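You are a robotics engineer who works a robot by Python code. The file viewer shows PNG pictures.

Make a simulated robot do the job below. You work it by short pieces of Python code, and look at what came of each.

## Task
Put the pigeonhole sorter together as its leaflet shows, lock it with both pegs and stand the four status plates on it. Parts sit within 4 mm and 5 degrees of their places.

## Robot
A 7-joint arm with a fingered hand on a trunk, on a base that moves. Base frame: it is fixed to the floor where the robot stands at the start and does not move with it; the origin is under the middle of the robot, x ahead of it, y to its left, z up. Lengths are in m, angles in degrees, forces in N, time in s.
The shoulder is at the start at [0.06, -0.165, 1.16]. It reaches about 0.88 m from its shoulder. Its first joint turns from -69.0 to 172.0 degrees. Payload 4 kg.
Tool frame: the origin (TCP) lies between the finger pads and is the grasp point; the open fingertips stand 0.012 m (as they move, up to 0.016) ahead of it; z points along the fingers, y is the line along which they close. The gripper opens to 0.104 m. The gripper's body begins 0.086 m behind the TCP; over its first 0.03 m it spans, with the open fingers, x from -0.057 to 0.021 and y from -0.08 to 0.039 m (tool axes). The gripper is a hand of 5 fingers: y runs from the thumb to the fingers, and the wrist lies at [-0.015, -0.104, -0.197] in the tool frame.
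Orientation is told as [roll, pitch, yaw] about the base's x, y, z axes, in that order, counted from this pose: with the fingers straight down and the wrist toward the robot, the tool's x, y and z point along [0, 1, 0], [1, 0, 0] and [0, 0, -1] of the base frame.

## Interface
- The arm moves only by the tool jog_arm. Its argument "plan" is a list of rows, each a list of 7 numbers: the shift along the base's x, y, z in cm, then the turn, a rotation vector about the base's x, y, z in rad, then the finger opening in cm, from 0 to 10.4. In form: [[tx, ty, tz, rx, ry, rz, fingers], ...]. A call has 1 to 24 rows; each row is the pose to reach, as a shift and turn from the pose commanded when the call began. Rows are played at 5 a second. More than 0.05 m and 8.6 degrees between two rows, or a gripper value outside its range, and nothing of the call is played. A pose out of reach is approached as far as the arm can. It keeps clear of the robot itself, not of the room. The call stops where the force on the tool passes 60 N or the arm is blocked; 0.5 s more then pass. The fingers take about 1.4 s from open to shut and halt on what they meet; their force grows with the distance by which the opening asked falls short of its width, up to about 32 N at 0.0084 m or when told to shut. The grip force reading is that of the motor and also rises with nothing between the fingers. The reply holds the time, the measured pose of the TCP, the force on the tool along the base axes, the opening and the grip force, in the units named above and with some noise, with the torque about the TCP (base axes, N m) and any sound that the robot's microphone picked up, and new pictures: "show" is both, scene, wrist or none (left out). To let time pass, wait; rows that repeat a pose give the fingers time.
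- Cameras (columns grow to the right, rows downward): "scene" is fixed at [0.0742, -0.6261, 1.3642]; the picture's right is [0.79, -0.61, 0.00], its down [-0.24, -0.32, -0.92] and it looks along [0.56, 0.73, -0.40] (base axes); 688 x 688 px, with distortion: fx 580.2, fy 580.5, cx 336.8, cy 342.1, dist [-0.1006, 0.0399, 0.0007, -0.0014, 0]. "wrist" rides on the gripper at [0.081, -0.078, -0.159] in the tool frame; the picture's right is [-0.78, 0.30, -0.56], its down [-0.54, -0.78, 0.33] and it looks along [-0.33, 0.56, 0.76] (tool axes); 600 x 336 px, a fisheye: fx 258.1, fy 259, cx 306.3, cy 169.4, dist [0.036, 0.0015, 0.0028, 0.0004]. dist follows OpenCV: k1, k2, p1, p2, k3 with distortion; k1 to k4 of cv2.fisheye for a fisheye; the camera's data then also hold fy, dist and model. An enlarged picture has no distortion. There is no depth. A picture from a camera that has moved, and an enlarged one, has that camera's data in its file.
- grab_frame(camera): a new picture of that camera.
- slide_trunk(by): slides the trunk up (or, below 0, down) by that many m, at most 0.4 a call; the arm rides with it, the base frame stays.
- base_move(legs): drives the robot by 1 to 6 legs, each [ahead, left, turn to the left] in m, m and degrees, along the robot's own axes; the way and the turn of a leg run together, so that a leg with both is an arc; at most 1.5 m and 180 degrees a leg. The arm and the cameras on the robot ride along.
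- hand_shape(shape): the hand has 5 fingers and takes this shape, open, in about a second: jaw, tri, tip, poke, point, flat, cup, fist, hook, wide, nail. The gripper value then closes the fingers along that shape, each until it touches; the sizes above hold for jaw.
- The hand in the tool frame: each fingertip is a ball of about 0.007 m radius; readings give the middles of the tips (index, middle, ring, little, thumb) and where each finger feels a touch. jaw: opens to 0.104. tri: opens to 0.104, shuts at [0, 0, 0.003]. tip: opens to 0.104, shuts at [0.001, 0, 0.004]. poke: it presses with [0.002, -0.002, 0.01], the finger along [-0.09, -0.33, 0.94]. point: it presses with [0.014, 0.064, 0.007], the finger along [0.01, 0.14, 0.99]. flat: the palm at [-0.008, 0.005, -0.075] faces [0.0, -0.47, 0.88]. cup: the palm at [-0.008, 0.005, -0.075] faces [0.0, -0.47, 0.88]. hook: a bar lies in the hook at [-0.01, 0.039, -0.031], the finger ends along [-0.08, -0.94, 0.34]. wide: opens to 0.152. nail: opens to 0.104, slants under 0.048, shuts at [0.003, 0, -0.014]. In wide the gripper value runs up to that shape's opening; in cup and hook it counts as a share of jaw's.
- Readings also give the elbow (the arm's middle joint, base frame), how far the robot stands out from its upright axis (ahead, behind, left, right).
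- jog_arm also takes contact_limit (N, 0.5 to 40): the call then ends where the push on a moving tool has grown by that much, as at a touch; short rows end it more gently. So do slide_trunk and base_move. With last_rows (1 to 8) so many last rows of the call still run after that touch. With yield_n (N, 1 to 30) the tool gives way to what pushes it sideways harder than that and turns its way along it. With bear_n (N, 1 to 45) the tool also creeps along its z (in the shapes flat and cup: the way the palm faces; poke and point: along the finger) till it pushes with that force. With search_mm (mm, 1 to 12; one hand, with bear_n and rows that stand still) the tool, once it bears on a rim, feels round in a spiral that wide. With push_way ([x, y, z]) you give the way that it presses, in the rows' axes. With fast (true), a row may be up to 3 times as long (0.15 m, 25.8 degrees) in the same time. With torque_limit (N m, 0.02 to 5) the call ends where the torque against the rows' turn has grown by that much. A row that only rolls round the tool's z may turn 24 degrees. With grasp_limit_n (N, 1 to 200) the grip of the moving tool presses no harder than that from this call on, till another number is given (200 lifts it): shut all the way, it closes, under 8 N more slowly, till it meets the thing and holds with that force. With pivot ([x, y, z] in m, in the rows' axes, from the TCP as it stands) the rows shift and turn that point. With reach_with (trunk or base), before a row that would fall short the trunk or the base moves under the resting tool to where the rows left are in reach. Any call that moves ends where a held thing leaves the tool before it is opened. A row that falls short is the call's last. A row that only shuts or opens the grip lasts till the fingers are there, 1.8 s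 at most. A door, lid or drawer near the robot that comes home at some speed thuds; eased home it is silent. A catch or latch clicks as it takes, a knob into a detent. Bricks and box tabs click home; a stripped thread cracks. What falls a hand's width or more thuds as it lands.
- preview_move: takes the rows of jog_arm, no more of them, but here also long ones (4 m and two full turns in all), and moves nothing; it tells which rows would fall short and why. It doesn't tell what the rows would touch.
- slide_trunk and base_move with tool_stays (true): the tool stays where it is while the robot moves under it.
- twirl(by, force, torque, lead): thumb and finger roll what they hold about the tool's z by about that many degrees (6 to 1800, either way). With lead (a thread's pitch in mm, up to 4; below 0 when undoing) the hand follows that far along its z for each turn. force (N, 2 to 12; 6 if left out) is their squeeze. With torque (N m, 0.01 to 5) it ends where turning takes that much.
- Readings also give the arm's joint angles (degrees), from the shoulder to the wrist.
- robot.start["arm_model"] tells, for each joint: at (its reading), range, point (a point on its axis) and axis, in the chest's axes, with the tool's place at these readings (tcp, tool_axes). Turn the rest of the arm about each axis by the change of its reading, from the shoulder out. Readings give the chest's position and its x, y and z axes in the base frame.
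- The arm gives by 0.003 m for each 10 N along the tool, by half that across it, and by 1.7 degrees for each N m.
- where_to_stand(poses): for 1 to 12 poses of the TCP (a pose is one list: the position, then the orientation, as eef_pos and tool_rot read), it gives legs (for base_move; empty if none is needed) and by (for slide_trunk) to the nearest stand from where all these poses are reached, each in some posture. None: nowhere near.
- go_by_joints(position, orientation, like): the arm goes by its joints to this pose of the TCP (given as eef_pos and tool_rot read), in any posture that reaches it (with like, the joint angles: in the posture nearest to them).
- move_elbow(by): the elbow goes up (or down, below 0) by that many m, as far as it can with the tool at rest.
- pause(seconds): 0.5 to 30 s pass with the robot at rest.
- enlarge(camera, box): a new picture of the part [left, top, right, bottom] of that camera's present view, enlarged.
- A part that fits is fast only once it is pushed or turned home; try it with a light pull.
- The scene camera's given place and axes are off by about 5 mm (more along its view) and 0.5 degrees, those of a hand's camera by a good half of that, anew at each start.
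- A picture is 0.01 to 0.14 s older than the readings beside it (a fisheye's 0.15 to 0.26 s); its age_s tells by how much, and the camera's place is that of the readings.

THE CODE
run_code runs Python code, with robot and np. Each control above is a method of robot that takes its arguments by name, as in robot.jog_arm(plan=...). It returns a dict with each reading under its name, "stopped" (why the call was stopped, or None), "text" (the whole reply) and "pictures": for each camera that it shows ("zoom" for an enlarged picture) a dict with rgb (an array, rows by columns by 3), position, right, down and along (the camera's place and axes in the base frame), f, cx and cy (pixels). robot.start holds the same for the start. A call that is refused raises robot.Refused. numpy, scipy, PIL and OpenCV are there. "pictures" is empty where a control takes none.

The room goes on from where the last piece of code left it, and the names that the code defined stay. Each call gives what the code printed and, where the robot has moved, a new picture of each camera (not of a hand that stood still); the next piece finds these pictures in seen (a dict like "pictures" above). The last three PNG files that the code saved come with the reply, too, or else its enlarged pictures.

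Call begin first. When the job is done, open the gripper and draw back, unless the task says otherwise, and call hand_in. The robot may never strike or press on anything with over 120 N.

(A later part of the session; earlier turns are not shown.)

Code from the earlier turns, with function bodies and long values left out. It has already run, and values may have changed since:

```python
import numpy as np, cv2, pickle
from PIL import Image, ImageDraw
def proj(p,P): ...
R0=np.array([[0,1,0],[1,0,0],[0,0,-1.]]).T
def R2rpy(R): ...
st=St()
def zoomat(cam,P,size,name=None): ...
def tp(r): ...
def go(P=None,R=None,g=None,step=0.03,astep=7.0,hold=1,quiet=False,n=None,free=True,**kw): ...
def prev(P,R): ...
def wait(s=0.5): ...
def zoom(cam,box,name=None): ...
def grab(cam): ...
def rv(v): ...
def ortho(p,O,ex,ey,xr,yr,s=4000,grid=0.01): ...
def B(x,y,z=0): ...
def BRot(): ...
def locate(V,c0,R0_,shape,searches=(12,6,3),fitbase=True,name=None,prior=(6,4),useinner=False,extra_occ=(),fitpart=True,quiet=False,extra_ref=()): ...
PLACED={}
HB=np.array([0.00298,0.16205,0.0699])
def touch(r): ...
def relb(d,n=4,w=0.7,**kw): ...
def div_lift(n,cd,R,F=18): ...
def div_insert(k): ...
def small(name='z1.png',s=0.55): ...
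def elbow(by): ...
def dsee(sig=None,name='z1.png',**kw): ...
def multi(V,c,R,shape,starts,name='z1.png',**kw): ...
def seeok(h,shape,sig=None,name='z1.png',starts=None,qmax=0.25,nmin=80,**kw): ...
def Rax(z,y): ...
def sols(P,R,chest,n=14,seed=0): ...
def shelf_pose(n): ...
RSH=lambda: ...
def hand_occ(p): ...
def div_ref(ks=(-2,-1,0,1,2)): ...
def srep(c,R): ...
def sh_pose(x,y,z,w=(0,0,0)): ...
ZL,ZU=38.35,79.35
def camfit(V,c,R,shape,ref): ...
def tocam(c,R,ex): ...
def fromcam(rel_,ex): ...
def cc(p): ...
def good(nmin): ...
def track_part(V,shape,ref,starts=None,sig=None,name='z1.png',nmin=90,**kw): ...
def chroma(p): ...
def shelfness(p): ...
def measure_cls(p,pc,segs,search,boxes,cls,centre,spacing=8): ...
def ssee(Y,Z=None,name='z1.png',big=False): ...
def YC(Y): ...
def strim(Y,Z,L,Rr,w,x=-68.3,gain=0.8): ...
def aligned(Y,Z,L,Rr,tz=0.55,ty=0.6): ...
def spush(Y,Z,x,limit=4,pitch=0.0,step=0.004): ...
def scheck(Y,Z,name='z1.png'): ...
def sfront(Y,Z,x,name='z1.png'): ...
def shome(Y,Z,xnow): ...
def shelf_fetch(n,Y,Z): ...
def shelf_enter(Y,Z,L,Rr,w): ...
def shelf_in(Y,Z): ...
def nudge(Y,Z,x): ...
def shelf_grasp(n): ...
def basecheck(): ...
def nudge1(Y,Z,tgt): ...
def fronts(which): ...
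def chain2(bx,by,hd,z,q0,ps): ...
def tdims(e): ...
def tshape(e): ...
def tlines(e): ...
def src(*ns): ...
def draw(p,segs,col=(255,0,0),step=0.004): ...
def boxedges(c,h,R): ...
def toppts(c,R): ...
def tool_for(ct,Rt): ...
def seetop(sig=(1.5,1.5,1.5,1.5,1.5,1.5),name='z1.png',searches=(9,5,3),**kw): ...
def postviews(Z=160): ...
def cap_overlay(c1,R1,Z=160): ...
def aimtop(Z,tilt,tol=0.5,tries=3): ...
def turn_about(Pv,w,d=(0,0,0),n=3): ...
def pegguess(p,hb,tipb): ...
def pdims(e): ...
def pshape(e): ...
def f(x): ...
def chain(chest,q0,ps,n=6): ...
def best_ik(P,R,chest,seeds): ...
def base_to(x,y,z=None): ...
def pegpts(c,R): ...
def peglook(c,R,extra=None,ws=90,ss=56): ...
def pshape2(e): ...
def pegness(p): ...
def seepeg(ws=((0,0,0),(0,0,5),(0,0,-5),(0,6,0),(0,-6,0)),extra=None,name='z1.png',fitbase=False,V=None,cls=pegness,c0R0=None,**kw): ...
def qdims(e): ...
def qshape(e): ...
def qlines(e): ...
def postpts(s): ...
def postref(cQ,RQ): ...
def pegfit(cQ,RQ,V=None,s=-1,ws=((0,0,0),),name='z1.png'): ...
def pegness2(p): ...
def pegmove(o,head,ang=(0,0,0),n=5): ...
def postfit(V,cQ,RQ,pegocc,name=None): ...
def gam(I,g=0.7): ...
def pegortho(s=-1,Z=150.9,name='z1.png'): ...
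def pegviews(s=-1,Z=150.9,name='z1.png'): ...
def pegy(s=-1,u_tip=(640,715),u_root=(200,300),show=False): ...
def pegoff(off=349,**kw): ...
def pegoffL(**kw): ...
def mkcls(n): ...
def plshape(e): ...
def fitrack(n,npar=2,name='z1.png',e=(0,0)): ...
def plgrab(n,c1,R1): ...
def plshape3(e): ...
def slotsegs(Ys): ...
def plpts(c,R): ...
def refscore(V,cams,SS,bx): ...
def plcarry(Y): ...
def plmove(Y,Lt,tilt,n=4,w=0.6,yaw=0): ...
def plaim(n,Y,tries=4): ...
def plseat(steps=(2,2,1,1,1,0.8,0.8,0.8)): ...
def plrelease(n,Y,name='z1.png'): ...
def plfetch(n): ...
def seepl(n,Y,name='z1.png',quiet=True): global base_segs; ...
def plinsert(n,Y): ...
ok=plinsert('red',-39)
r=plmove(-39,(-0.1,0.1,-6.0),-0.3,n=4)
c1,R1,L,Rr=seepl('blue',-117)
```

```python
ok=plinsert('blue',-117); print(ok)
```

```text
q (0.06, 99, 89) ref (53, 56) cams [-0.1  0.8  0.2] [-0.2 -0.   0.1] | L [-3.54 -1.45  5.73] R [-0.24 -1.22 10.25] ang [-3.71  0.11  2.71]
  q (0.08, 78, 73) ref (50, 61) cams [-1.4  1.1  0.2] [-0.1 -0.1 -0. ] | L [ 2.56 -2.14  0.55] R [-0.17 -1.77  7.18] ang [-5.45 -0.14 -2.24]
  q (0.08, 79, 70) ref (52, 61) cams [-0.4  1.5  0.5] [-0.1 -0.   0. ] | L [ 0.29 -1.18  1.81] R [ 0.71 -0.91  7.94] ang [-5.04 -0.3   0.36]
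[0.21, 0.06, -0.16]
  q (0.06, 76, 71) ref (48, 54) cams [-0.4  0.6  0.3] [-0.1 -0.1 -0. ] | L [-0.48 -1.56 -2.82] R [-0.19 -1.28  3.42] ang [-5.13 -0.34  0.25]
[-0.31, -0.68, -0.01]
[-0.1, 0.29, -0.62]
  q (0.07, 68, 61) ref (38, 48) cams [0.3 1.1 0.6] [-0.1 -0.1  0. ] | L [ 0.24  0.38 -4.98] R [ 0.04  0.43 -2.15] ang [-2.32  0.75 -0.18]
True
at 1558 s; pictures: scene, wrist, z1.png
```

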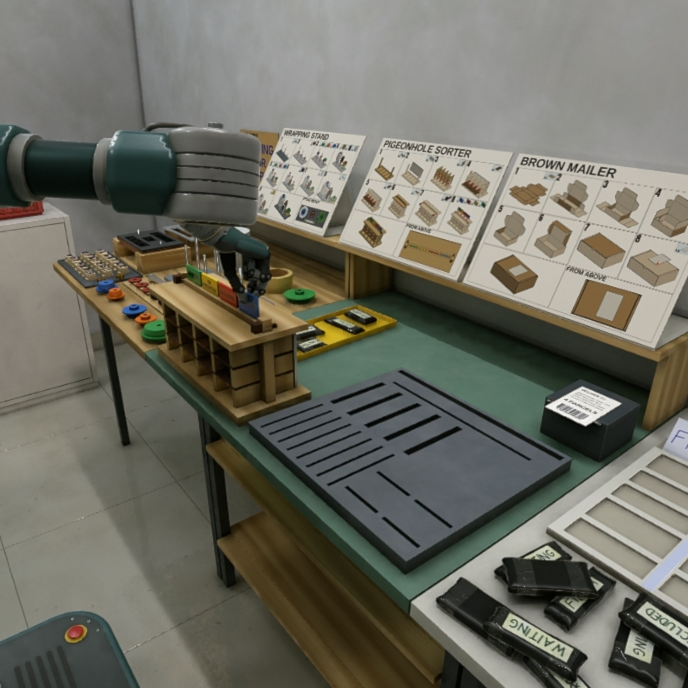

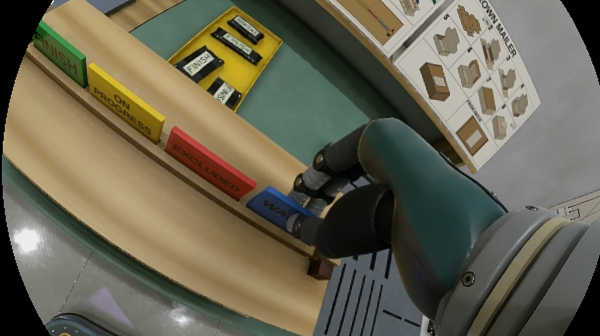

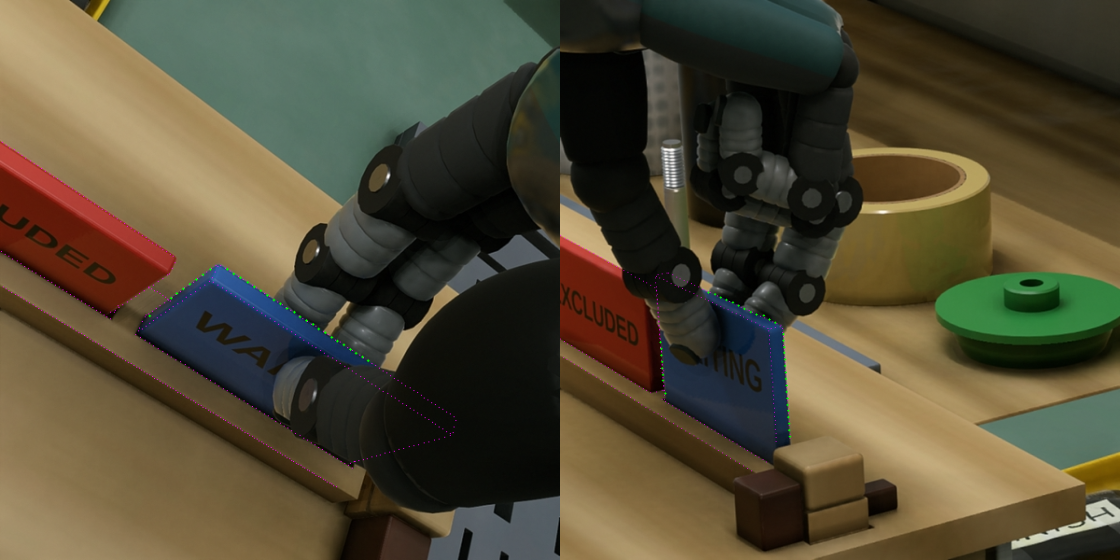

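```python
r=plmove(-117,(-0.1,0.2,-6.0),-0.3,n=4); print(r['mean force'])
print(plseat())
c1,R1,L,Rr=seepl('blue',-117,name=None)
if max(L[2],Rr[2])<-10.0: c1,R1=plrelease('blue',-117)
```

```text
[-0.56, -0.16, -0.27]
    -7.8 [0.12, -0.28, -0.42]
    -9.8 [-0.19, 0.02, 0.06]
    -10.8 [0.19, 0.03, -0.54]
    -11.8 [0.1, -0.46, 0.64]
    -12.8 [0.3, -0.57, 3.18]
True
  q (0.06, 54, 50) ref (39, 48) cams [-0.   0.3  0.6] [-0.1 -0.1 -0. ] | L [ -0.26   0.61 -11.2 ] R [  0.32   0.61 -11.18] ang [-0.   -1.93  0.48]
[]
  q (0.03, 69, 69) ref (44, 48) cams [0.4 0.  0.4] [-0.1 -0.1  0. ] | L [ -0.03   0.61 -11.56] R [  0.44   0.61 -11.64] ang [0.06 0.   0.38]
at 1572 s; pictures: scene, wrist, z1.png
```

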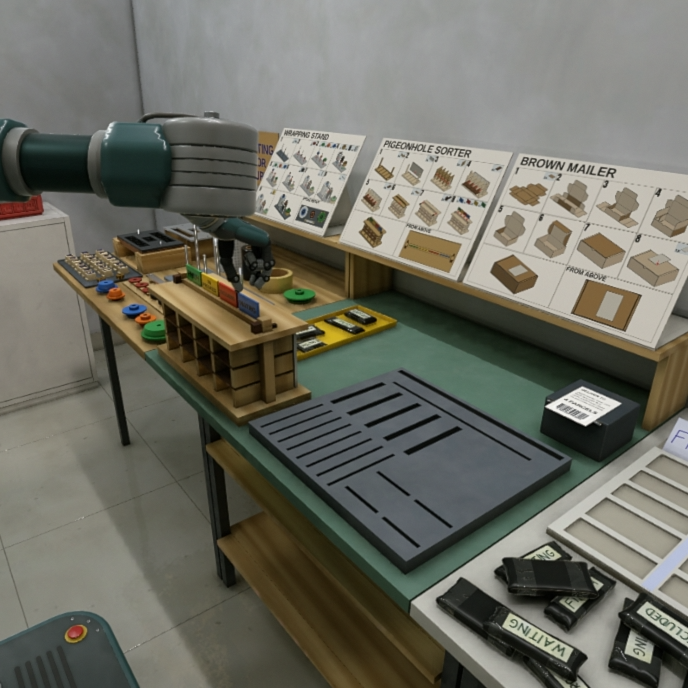

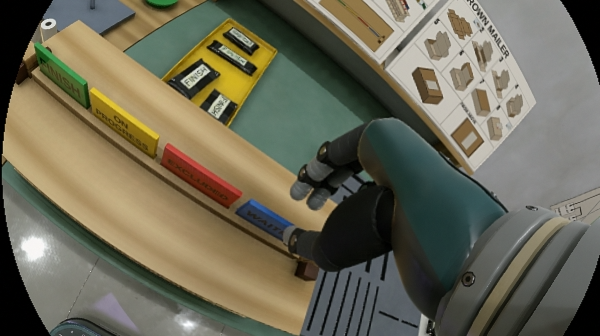

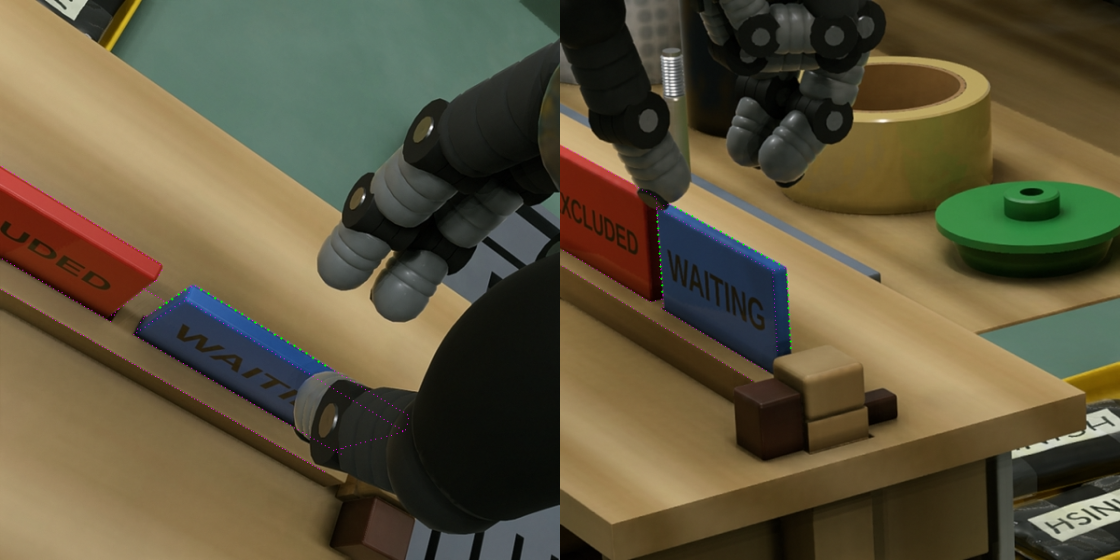

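```python
r=go([st.C[0],st.C[1],1.11],[0,0,0],quiet=True,hold=0,g=0.04)
r=base_to(-0.20,0.42,1.28)
Rv=rv([0,-30,0])@R0
t=prev([0.33,0.30,0.97],Rv); print(t)
if t.startswith('every'): r=go([0.33,0.30,0.97],Rv,hold=3,step=0.02); wait(0.5); print(r['elbow'])
a=zoom('scene',[140,255,320,435]); Image.fromarray(gam(a['rgb'],0.8)).save('z1.png')
p=grab('wrist'); uv=proj(p,np.array([B(-66,s*195,z) for s in(-1,1) for z in(-20,190)])); print(uv)
```

```text
chest [-0.2003  0.4225  1.2837] P [0.321  0.3509 1.0818] [ 0.   0.1 -0.1] None
every row is in reach
t 1579.2 P [0.3296, 0.3013, 0.9691] rpy [0.2, -30.2, -0.2] F [0.3, 0.9, 1.1] M [0.02, -0.02, 0.0] w 0.037 gf 0.1 q [69.0, 52.8, -106.1, 123.9, -11.8, -72.1, 103.5]   
[0.0595, -0.0029, 1.2016]
[[299.5695 249.8035]
 [391.4211 165.9225]
 [ 96.2468 121.6329]
 [151.2056 -12.3832]]
at 1580 s; pictures: scene, wrist, z1.png
```

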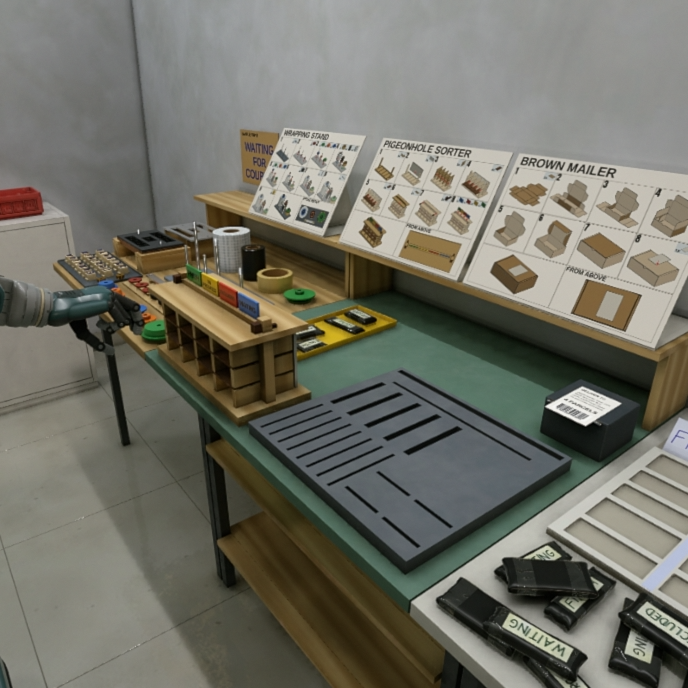

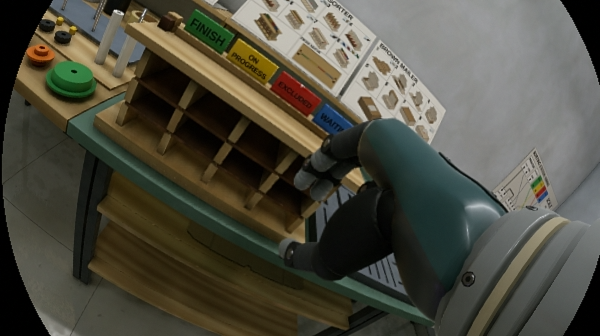

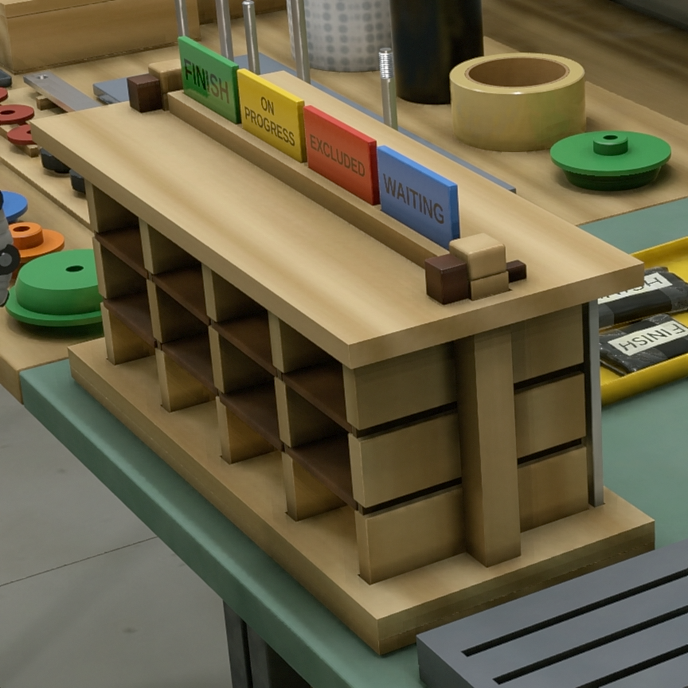

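```python
locate.r=0.001
# back panel's right end, rectified in its end plane
a=dict(zoomat('scene',B(62,-158,60),84)); a['rgb']=gam(a['rgb'],0.7)
print(HB)
J=np.array(ortho(a,B(65,-HB[1]*1000,0),BRot()[:,0],-BRot()[:,2],(-0.025,0.015),(-0.135,0.008),s=6000,grid=0.005))
# front face from the wrist
b=dict(zoom('wrist',[95,10,345,260])); b['rgb']=gam(b['rgb'],0.55)
F=np.array(ortho(b,B(-66.5,0,0),-BRot()[:,1],-BRot()[:,2],(-0.2,0.2),(-0.2,0.02),s=2800,grid=1.0))
Image.fromarray(J).save('z1.png'); Image.fromarray(F).save('z2.png')
s0=robot.start['pictures']['scene']['rgb']; s1=grab('scene')['rgb']
Image.fromarray(np.hstack([s0,s1])).save('z3.png')
try: print(fronts([(Y,Z) for Z in(ZL,ZU) for Y in(117,39,-39,-117)]))
except Exception as ex: print('fronts',ex)
```

```text
[0.003  0.162  0.0708]
None
at 1580 s; pictures: z1.png, z3.png, z2.png
```

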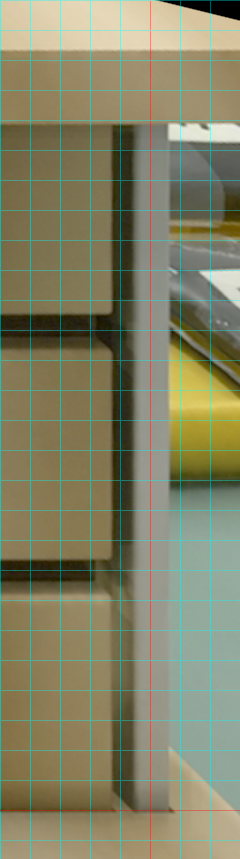

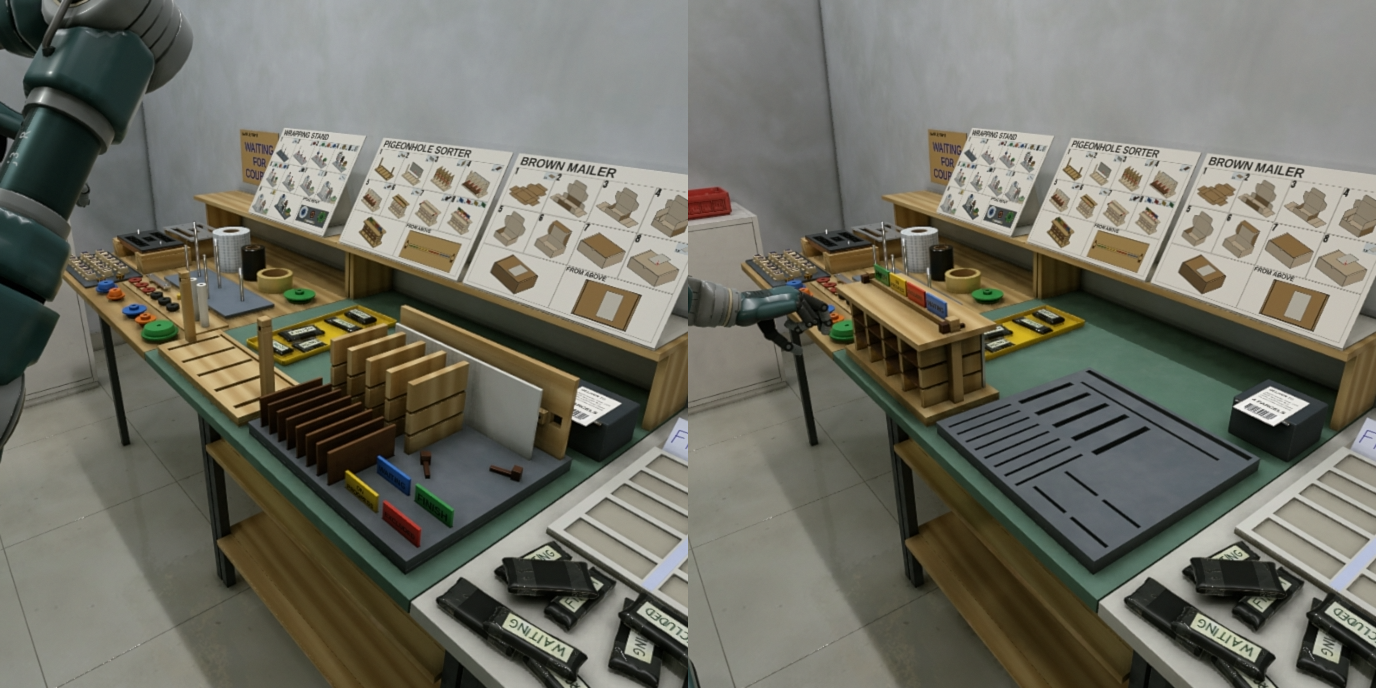

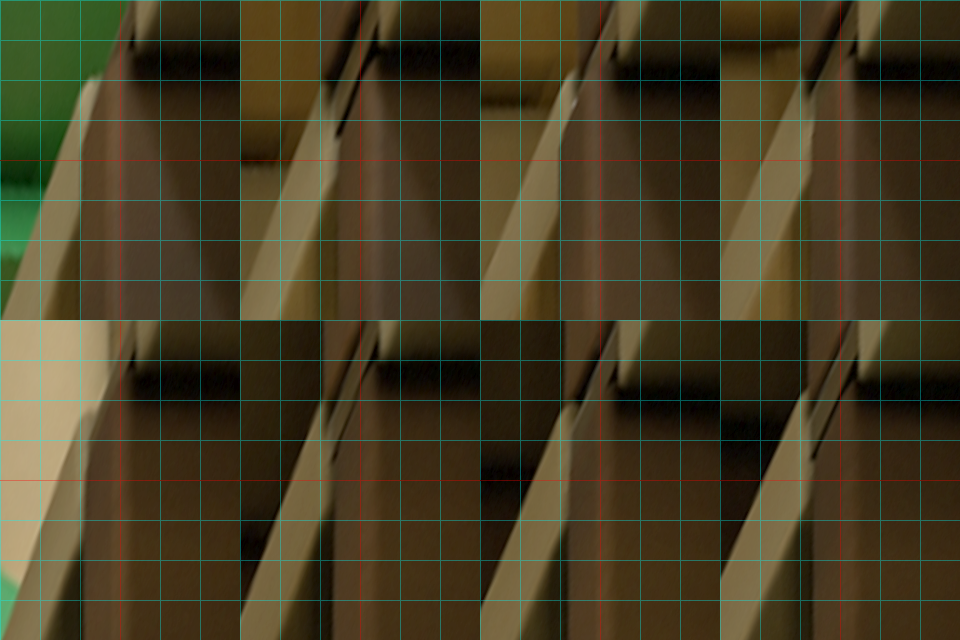

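```python
r=go([0.27,0.27,1.02],Rv,g=0.09,hold=4,step=0.02); r=wait(3.0); print(touch(r),r.get('sound'))
ims=[]
for s in(-1,1):
    a=dict(zoomat('scene',B(-6,s*172.4,150),44)); a['rgb']=gam(a['rgb'],0.65)
    ims.append(np.array(ortho(a,B(-4,s*172.0-8,141.9),BRot()[:,0],-BRot()[:,2],(-0.035,0.035),(-0.028,0.006),s=14000,grid=0.005)))
Image.fromarray(np.vstack(ims)).save('z1.png')
p=grab('wrist'); uv=proj(p,np.array([B(-66,s*195,z) for s in(-1,1) for z in(-20,190)])); l,t=np.maximum(uv.min(0)-10,0); rr,bb=np.minimum(uv.max(0)+10,[599,335])
b=dict(zoom('wrist',[l,t,rr,bb])); b['rgb']=gam(b['rgb'],0.55)
Image.fromarray(np.array(ortho(b,B(-66.5,0,0),-BRot()[:,1],-BRot()[:,2],(-0.21,0.21),(-0.23,0.03),s=2600,grid=1.0))).save('z2.png')
Image.fromarray(zoom('scene',[140,255,320,435])['rgb']).save('z3.png')
```

```text
t 1581.6 P [0.2702, 0.2695, 1.0211] rpy [-0.1, -30.0, 0.2] F [0.2, 0.0, -1.0] M [0.02, 0.0, -0.04] w 0.0917 gf 0.0 q [72.5, 64.5, -106.7, 139.6, -9.9, -75.5, 99.3]   
[] None
at 1585 s; pictures: scene, wrist, z1.png, z2.png, z3.png
```

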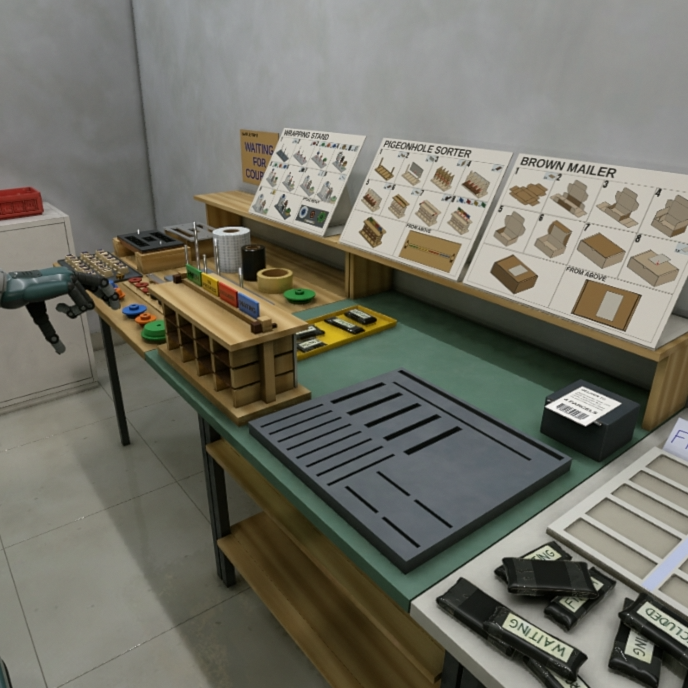

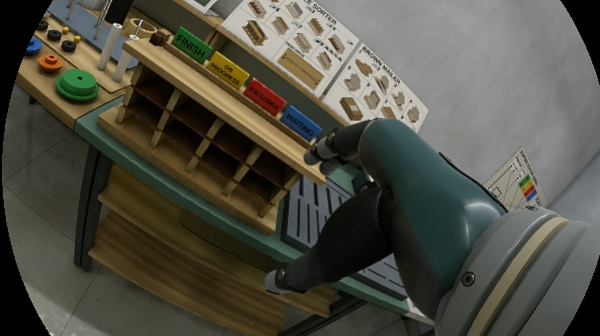

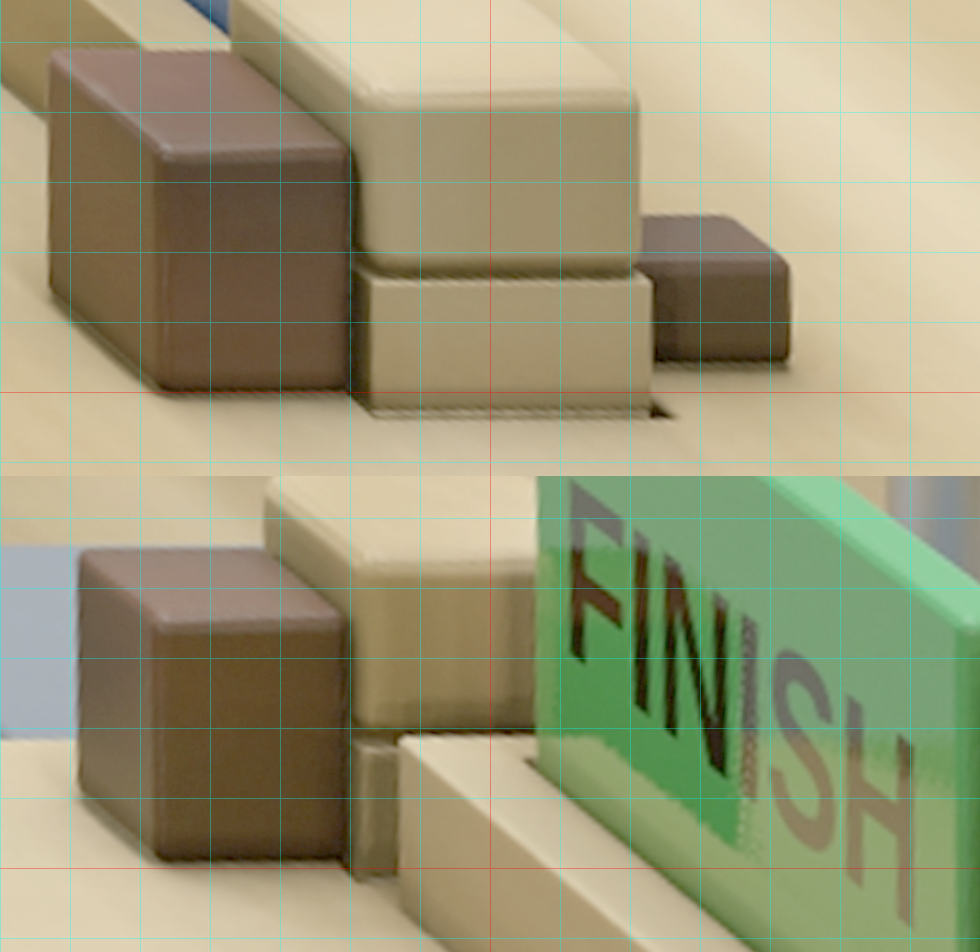

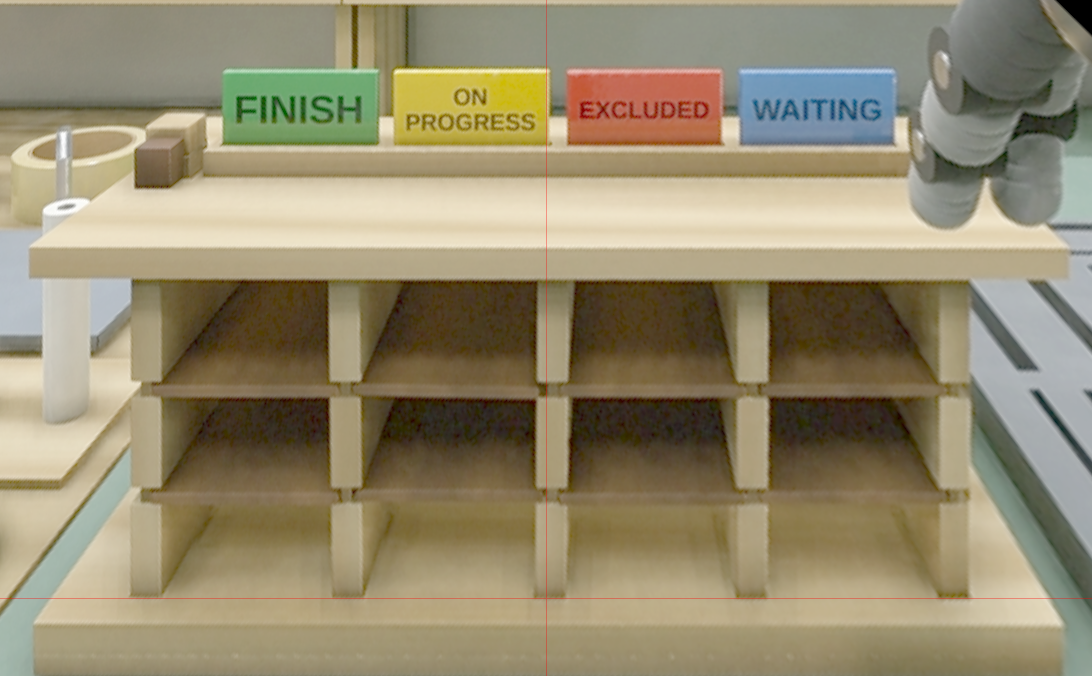

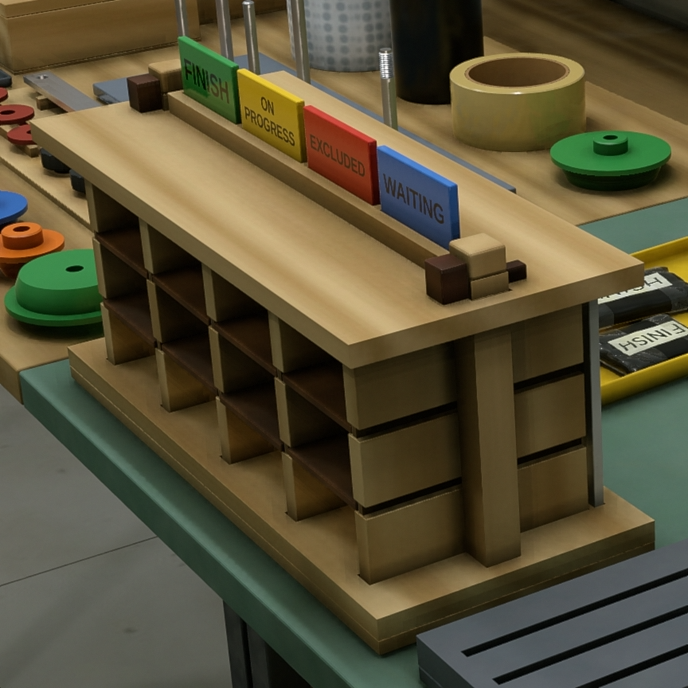

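Request:
hand_in()

```text
Handed in.
```

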